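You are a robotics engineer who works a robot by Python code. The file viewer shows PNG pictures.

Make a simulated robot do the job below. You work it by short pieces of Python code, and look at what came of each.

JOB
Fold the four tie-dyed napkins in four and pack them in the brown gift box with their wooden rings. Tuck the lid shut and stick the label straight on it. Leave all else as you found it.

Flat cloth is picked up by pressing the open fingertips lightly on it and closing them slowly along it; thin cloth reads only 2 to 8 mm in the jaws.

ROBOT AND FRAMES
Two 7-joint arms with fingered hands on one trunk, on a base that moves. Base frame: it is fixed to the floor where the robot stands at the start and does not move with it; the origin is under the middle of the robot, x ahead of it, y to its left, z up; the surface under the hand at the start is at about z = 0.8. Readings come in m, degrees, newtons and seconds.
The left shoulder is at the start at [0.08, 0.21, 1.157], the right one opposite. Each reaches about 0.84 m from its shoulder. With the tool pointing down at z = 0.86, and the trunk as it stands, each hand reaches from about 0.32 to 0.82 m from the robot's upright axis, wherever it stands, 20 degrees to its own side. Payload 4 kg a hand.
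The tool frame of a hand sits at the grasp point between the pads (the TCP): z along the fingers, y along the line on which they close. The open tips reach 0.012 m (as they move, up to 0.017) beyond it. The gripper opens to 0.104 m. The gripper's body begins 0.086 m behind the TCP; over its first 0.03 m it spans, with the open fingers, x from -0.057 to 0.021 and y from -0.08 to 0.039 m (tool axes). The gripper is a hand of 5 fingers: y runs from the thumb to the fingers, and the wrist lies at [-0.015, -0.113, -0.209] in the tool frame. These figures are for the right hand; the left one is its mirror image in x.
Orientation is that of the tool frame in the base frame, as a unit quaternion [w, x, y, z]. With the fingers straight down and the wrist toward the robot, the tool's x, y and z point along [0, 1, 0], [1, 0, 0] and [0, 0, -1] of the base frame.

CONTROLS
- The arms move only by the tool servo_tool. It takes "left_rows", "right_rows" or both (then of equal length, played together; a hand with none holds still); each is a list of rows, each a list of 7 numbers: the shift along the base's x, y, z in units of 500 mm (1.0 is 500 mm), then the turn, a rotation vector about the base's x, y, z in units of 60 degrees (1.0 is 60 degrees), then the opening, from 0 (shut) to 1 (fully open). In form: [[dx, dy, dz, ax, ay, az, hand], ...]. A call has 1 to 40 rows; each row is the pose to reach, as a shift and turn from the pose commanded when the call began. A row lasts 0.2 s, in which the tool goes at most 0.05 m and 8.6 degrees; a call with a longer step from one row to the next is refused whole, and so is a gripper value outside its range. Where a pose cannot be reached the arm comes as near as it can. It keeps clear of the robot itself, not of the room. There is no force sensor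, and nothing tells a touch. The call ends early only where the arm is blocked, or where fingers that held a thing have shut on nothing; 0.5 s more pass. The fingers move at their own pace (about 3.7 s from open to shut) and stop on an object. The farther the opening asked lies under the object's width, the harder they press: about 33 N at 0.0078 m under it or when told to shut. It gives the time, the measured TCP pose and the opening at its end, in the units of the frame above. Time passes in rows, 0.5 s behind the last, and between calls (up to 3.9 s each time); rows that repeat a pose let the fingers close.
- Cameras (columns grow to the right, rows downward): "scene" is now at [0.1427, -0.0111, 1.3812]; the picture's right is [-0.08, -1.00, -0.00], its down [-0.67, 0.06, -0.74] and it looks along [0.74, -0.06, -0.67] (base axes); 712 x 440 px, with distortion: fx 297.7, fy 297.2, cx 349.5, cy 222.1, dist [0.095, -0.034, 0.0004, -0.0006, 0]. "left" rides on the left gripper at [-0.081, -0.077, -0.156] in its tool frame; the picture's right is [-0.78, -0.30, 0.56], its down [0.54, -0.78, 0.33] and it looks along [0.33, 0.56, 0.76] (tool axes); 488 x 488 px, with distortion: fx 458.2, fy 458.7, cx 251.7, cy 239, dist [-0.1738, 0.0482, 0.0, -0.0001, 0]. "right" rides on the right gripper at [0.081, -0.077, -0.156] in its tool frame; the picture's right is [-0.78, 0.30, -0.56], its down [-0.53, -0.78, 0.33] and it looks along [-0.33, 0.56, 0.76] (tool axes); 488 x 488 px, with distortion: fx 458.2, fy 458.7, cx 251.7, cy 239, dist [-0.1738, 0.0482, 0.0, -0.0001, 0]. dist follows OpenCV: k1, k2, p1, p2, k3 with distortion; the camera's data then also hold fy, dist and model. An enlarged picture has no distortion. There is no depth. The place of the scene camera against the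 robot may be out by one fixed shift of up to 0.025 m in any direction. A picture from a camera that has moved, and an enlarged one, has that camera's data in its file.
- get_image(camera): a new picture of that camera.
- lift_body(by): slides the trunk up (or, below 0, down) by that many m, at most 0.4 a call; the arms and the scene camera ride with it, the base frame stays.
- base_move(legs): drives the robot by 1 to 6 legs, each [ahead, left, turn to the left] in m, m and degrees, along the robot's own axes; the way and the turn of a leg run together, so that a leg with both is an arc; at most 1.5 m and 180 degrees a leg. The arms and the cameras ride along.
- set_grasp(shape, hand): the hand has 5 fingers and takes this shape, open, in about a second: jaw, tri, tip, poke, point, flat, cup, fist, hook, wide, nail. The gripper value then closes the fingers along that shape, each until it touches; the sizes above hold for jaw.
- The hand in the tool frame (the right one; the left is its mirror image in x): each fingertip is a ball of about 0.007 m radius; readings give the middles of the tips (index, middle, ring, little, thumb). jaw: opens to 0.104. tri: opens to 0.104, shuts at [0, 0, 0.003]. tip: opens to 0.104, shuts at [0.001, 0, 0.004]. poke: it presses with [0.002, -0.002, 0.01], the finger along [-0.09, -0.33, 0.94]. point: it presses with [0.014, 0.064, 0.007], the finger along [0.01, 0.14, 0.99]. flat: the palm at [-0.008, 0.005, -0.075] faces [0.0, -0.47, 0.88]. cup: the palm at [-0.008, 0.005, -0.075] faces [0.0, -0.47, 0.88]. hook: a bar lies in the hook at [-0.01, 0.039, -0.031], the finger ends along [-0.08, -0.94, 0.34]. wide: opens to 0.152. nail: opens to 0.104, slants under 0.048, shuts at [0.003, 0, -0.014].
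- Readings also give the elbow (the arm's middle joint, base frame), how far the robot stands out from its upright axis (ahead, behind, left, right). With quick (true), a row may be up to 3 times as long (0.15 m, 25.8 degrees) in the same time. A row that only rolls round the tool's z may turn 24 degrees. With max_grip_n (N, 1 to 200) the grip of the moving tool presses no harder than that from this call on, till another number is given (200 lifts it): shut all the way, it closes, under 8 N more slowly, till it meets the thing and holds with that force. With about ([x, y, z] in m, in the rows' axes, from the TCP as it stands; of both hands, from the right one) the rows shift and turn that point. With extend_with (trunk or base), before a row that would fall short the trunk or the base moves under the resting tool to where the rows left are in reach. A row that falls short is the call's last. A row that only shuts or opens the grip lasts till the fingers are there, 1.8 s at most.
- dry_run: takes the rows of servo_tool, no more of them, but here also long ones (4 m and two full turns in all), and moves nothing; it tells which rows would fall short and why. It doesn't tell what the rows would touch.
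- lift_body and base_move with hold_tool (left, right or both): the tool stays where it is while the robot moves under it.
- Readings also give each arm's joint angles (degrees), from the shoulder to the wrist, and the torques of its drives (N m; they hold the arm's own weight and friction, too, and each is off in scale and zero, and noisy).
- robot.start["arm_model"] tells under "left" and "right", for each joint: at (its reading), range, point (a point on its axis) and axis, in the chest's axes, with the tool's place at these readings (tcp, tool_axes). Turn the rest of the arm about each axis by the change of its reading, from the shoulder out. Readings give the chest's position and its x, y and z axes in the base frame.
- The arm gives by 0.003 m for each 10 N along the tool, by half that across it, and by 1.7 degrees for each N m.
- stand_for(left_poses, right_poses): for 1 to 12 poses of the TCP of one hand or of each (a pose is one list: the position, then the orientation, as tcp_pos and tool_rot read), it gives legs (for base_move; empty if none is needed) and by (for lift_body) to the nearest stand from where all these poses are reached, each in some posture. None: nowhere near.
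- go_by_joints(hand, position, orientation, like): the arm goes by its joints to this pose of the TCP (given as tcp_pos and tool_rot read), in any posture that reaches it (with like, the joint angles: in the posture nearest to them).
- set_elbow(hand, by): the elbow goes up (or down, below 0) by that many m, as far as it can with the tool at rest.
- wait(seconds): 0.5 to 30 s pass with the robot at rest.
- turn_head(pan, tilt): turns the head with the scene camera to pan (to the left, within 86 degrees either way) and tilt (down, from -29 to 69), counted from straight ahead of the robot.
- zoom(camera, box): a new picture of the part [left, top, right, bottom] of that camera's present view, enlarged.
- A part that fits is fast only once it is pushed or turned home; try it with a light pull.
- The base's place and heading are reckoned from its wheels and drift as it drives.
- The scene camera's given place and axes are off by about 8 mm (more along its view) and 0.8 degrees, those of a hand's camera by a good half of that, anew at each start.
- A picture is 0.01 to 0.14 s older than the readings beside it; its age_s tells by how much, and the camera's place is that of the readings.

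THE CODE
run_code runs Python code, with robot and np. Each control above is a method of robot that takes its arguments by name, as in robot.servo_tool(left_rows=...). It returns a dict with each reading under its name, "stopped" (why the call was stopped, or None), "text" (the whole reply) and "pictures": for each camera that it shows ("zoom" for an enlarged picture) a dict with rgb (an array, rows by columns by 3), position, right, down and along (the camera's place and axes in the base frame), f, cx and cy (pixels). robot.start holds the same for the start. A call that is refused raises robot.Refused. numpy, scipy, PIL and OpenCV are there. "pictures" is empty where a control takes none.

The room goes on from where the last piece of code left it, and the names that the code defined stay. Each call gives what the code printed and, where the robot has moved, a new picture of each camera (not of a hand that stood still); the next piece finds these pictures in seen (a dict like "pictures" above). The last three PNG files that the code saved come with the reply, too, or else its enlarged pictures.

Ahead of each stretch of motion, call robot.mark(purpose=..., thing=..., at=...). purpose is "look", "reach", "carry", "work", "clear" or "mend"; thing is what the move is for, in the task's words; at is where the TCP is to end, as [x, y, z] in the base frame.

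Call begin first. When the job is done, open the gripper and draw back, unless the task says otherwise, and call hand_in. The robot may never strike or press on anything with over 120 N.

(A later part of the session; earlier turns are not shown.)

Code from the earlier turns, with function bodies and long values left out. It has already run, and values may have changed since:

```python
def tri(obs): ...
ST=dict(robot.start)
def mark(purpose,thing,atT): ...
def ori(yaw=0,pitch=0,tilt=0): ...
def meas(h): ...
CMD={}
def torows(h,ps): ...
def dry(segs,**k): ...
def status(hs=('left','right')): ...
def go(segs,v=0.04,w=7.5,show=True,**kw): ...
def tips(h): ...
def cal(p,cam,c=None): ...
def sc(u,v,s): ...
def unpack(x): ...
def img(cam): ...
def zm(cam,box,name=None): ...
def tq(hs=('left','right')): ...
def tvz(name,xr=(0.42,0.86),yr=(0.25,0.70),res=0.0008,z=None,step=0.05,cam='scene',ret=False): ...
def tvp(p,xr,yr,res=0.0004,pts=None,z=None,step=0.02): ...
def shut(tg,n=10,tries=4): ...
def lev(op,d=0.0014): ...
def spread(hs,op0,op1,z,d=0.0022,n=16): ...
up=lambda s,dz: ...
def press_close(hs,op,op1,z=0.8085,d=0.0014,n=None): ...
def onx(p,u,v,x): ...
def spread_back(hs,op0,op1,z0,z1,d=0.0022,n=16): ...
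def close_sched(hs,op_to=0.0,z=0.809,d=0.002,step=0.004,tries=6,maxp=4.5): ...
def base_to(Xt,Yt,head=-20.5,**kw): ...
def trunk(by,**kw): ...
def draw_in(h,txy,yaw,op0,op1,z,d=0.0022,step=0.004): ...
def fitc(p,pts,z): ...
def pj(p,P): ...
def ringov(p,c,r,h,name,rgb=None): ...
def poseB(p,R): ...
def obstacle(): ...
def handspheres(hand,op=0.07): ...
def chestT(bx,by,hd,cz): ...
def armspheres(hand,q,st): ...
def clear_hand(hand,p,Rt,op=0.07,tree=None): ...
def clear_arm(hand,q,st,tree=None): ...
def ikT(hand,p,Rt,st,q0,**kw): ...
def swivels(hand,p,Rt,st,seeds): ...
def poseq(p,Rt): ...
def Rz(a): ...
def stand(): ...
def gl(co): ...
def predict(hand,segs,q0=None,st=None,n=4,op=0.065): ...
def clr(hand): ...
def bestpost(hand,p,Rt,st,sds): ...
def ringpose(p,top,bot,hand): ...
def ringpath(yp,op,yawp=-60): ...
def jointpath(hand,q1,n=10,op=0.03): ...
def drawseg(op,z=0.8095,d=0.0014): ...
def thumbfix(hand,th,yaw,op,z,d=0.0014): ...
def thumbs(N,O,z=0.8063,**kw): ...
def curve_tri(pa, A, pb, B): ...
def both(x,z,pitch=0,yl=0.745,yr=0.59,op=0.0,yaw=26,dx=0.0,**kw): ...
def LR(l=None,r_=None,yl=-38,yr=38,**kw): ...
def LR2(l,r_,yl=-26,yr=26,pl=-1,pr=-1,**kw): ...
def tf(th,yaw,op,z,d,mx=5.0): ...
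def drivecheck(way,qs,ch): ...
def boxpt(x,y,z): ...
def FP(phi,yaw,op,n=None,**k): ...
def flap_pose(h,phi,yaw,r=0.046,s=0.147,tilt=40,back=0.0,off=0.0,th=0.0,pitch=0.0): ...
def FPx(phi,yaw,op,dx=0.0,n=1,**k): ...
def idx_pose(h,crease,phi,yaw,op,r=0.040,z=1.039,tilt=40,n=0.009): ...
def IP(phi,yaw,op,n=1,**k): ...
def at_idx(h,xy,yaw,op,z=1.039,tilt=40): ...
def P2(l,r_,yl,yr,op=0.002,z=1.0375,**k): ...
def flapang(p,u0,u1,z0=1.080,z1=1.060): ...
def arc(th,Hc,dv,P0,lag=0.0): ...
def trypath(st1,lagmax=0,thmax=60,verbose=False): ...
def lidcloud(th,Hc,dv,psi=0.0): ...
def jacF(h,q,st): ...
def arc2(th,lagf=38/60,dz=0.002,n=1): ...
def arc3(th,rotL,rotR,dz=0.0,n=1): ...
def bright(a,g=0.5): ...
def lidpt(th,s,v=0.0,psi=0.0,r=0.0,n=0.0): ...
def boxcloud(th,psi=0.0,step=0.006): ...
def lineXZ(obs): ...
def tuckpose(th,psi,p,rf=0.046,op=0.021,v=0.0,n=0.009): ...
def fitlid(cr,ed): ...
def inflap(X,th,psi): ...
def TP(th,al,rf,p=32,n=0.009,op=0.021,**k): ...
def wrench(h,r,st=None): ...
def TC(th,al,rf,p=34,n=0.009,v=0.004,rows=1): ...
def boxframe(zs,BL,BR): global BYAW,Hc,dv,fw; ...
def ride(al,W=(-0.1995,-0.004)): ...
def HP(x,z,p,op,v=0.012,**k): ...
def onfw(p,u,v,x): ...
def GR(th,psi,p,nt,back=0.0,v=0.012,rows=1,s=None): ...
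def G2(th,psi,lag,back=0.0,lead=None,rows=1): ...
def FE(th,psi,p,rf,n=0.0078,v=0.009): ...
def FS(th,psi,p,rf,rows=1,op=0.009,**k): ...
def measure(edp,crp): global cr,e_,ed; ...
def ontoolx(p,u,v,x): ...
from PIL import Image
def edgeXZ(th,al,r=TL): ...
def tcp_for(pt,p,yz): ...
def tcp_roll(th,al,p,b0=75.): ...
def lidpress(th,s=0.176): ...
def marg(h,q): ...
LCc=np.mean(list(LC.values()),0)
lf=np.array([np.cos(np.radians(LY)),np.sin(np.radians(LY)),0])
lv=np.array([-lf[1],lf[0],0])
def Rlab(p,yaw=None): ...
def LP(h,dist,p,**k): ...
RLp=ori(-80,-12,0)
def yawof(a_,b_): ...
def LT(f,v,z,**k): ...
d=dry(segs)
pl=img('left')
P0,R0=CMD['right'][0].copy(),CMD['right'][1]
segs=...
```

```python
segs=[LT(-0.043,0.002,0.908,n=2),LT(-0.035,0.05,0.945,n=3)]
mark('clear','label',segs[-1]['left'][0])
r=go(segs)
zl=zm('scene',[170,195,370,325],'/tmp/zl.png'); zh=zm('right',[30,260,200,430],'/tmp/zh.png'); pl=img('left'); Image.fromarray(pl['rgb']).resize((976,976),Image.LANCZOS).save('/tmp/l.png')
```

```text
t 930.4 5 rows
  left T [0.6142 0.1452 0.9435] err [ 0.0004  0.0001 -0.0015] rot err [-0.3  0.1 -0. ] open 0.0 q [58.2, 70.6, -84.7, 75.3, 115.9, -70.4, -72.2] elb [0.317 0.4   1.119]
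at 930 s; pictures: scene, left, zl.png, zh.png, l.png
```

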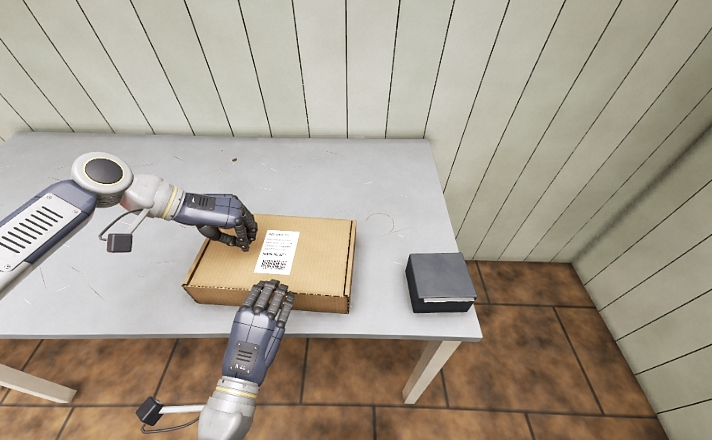

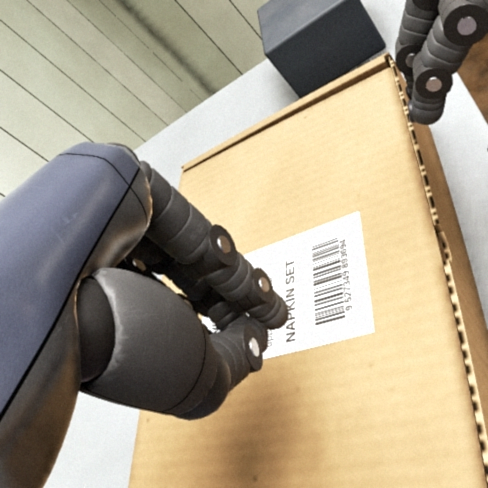

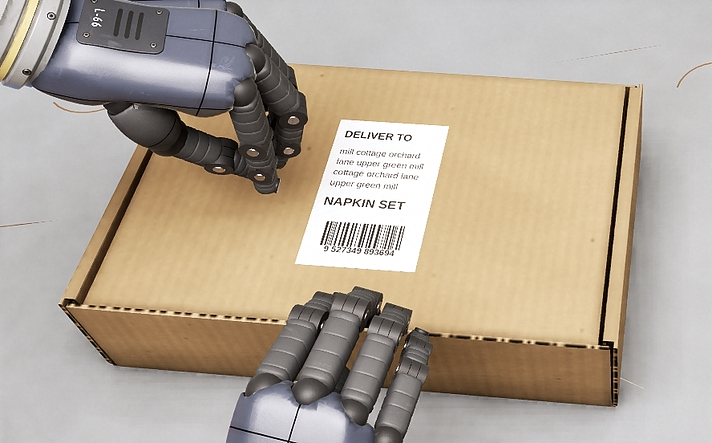

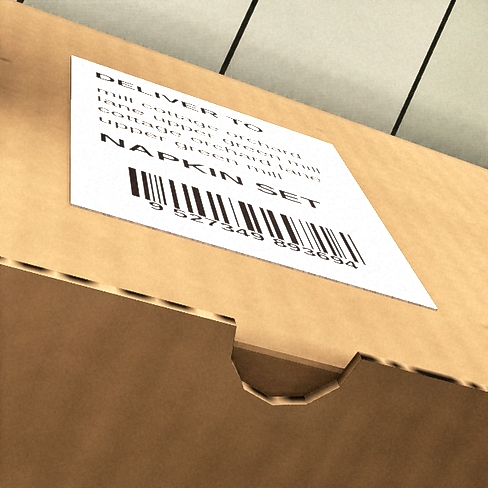

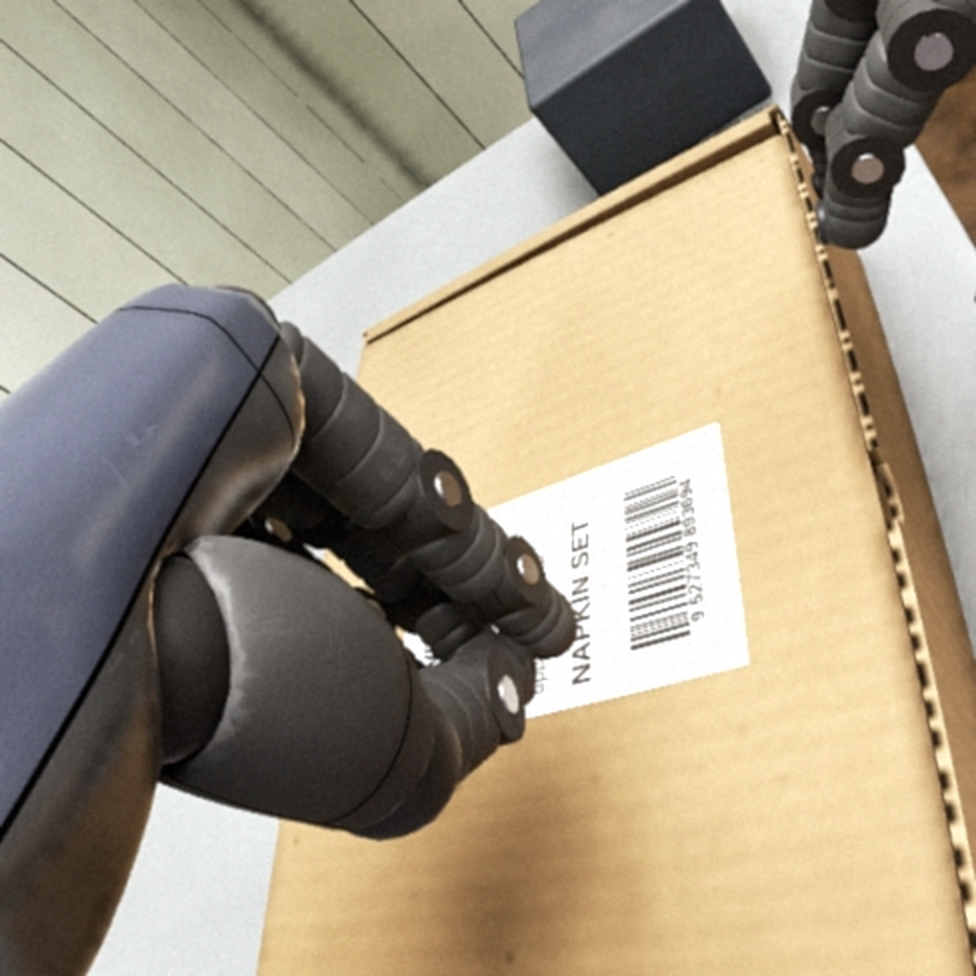

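```python
zs2=zm('scene',[240,220,315,285],'/tmp/zs2.png')
C={}
for n,o in dict(FL=[(zl,340.5,119.5),(zh,72,55)],FR=[(zl,448.5,126),(zh,331,142)],NL=[(zl,295.5,264),(zh,71,204),(pl,375,332.5)],NR=[(zl,415,272),(zh,437,308),(pl,360,211)]).items():
    C[n],e_=tri(o); print(n,C[n].round(4),e_,'f,v',round((C[n]-LCc)@lf,4),round((C[n]-LCc)@lv,4))
print('yaw far',yawof(C['FL'],C['FR']),'near',yawof(C['NL'],C['NR']))
for a_,b_ in (('FL','NL'),('FR','NR')):
    d_=C[a_]-C[b_]; print('side yaw',np.degrees(np.arctan2(d_[1],d_[0])),'slope',np.degrees(np.arcsin(d_[2]/np.linalg.norm(d_))),'len',np.linalg.norm(d_))
print(ST['left_joint torques'])
za=zm('scene',[175,265,215,310],'/tmp/za.png'); zb=zm('scene',[320,275,362,320],'/tmp/zb.png')
```

```text
FL [0.7024 0.127  0.883 ] [0.0005, 0.0005] f,v 0.0547 0.039
FR [0.6964 0.0508 0.8837] [0.0003, 0.0003] f,v 0.0548 -0.0373
NL [0.5872 0.1353 0.8811] [0.0004, 0.0008, 0.0008] f,v -0.0608 0.0381
NR [0.5809 0.0592 0.882 ] [0.0006, 0.0009, 0.0009] f,v -0.061 -0.0383
yaw far -4.487913523991417 near -4.733453355091076
side yaw -4.13298621028999 slope 0.9521175291012987 len 0.1154811496893033
side yaw -4.143070055026357 slope 0.8349317317266245 len 0.1158045803649864
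[0.41, 12.46, 4.23, 3.5, 0.88, 0.47, 0.04]
at 930 s; pictures: zs2.png, za.png, zb.png
```

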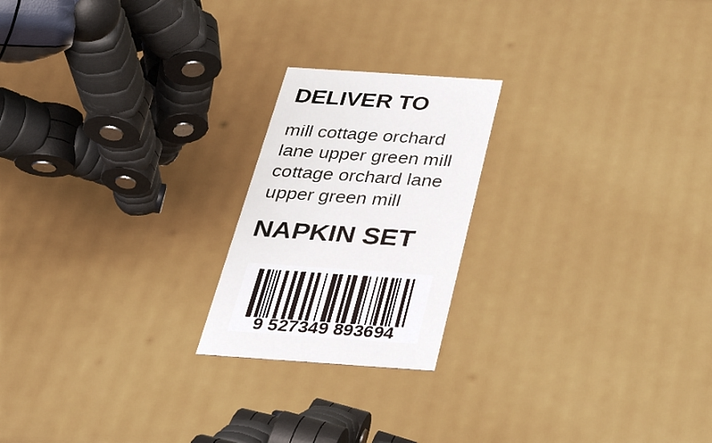

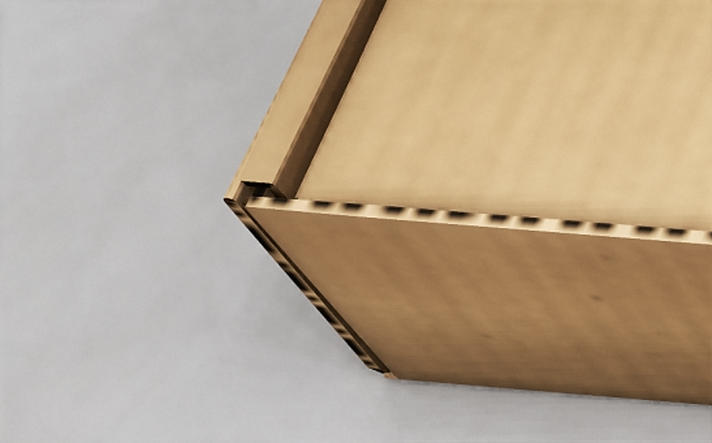

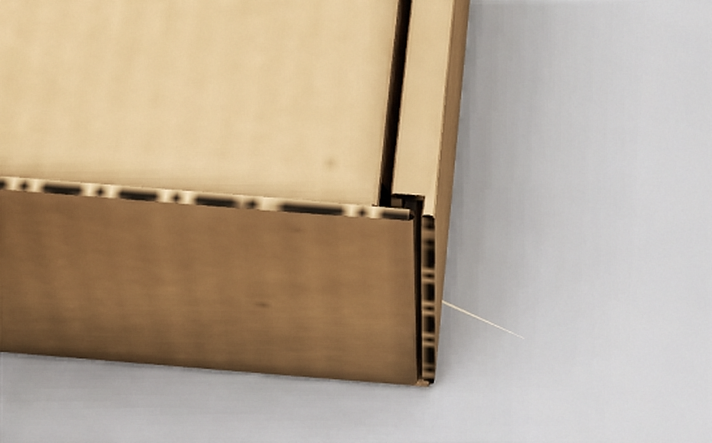

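```python
segs=[LT(-0.041,0.018,0.912,n=2),LT(-0.042,0.010,0.900,n=1),LT(-0.042,0.010,0.8912,n=2),LT(-0.042,0.010,0.8912,n=2)]
mark('work','press the label onto the lid',segs[-1]['left'][0])
r=go(segs); print(tips('left')[:2], ST['left_joint torques'])
zh=zm('right',[30,260,200,430],'/tmp/zh.png')
```

```text
t 931.9 7 rows
  left T [0.6043 0.1044 0.8941] err [ 0.0006 -0.0013  0.0029] rot err [-0.5 -0.3  0. ] open 0.0 q [56.4, 64.5, -89.2, 77.2, 111.3, -63.0, -72.2] elb [0.318 0.387 1.091]
[[0.5982 0.1    0.8909]
 [0.6152 0.1019 0.8911]] [0.8, 9.05, 1.65, 1.33, -0.36, -0.19, -0.14]
at 932 s; pictures: scene, left, zh.png
```

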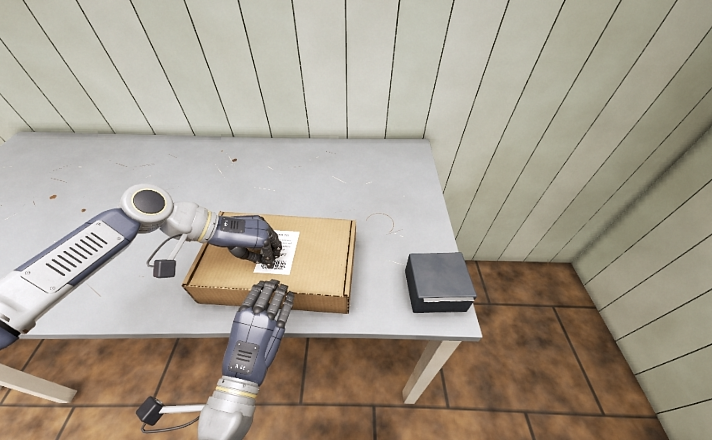

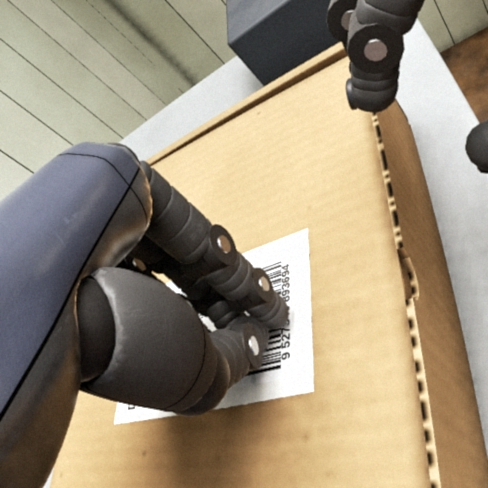

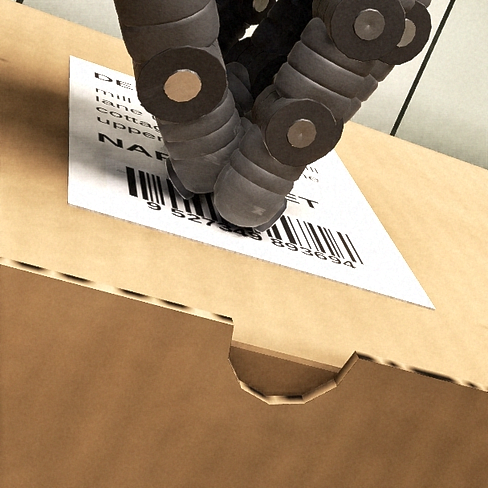

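```python
P0,R0=CMD['right'][0].copy(),CMD['right'][1]
s1=LT(-0.042,0.012,0.915,n=2); s1['right']=(P0+np.array([-0.015,-0.008,0.008]),R0,0.036)
segs=[s1,dict(left=([0.585,0.16,0.975],ori(-70,-14,0),0.02),right=([0.47,0.02,0.965],ori(-2,-55,0),0.055),n=3),
      dict(left=([0.51,0.30,1.03],ori(-40,-22,0),0.09),right=([0.45,-0.15,1.0],ori(5,-40,0),0.09),n=8)]
d=dry(segs)
if 'every row' in d['text']:
    mark('clear','gift box',segs[-1]['left'][0])
    r=go(segs,max_grip_n=200); status()
    zl=zm('scene',[170,195,370,325],'/tmp/zl.png')
```

```text
13 rows: every row is in reach
left fingertips at the last pose, as now bent (base frame): [[0.579, 0.096, 1.026], [0.595, 0.103, 1.027], [0.609, 0.114, 1.03], [0.62, 0.123, 1.042], [0.585, 0.107, 1.027]]
right fingertips at the last pose, as now bent (base frame): [[0.39, -0.297, 1.011], [0.385, -0.314, 1.011], [0.379, -0.33, 1.015], [0.369, -0.341, 1.025], [0.354, -0.294, 0.983]]
t 935.1 13 rows
  left T [0.5102 0.3    1.0286] err [ 0.0002 -0.     -0.0014] rot err [-0.1 -0.1  0.1] open 0.0922 q [106.8, 68.5, -81.5, 103.3, 115.7, -62.7, -53.6] elb [0.086 0.41  1.109]
  right T [ 0.4507 -0.1504  1.0001] err [ 0.0007 -0.0004  0.0001] rot err [ 0.2 -0.1  0.1] open 0.0891 q [-76.0, -35.7, 8.6, 140.6, -64.9, -70.3, 68.8] elb [ 0.136 -0.455  0.989]
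  left T [0.5102 0.3    1.0286] err [ 0.0002 -0.     -0.0014] rot err [-0.1 -0.1  0.1] open 0.0922 q [106.8, 68.5, -81.5, 103.3, 115.7, -62.7, -53.6] elb [0.086 0.41  1.109]
  right T [ 0.4507 -0.1504  1.0001] err [ 0.0007 -0.0004  0.0001] rot err [ 0.2 -0.1  0.1] open 0.0891 q [-76.0, -35.7, 8.6, 140.6, -64.9, -70.3, 68.8] elb [ 0.136 -0.455  0.989]
at 935 s; pictures: scene, right, left, zl.png
```

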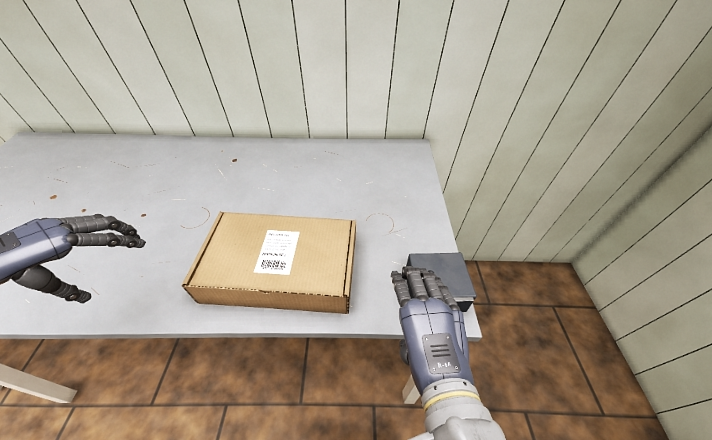

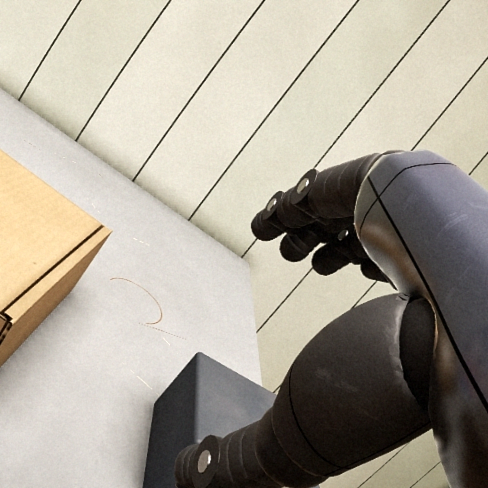

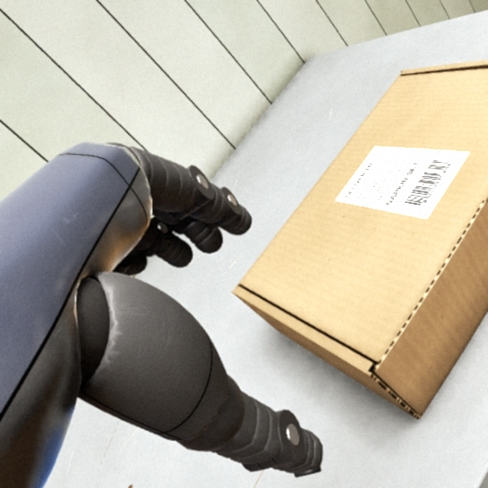

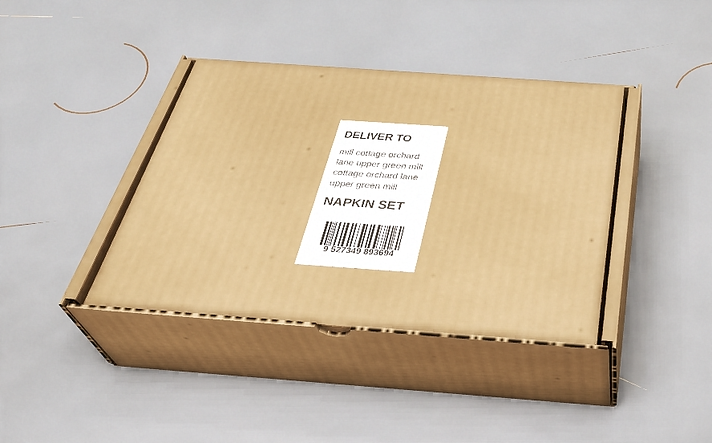

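Request:
hand_in()

```text
Handed in.
```

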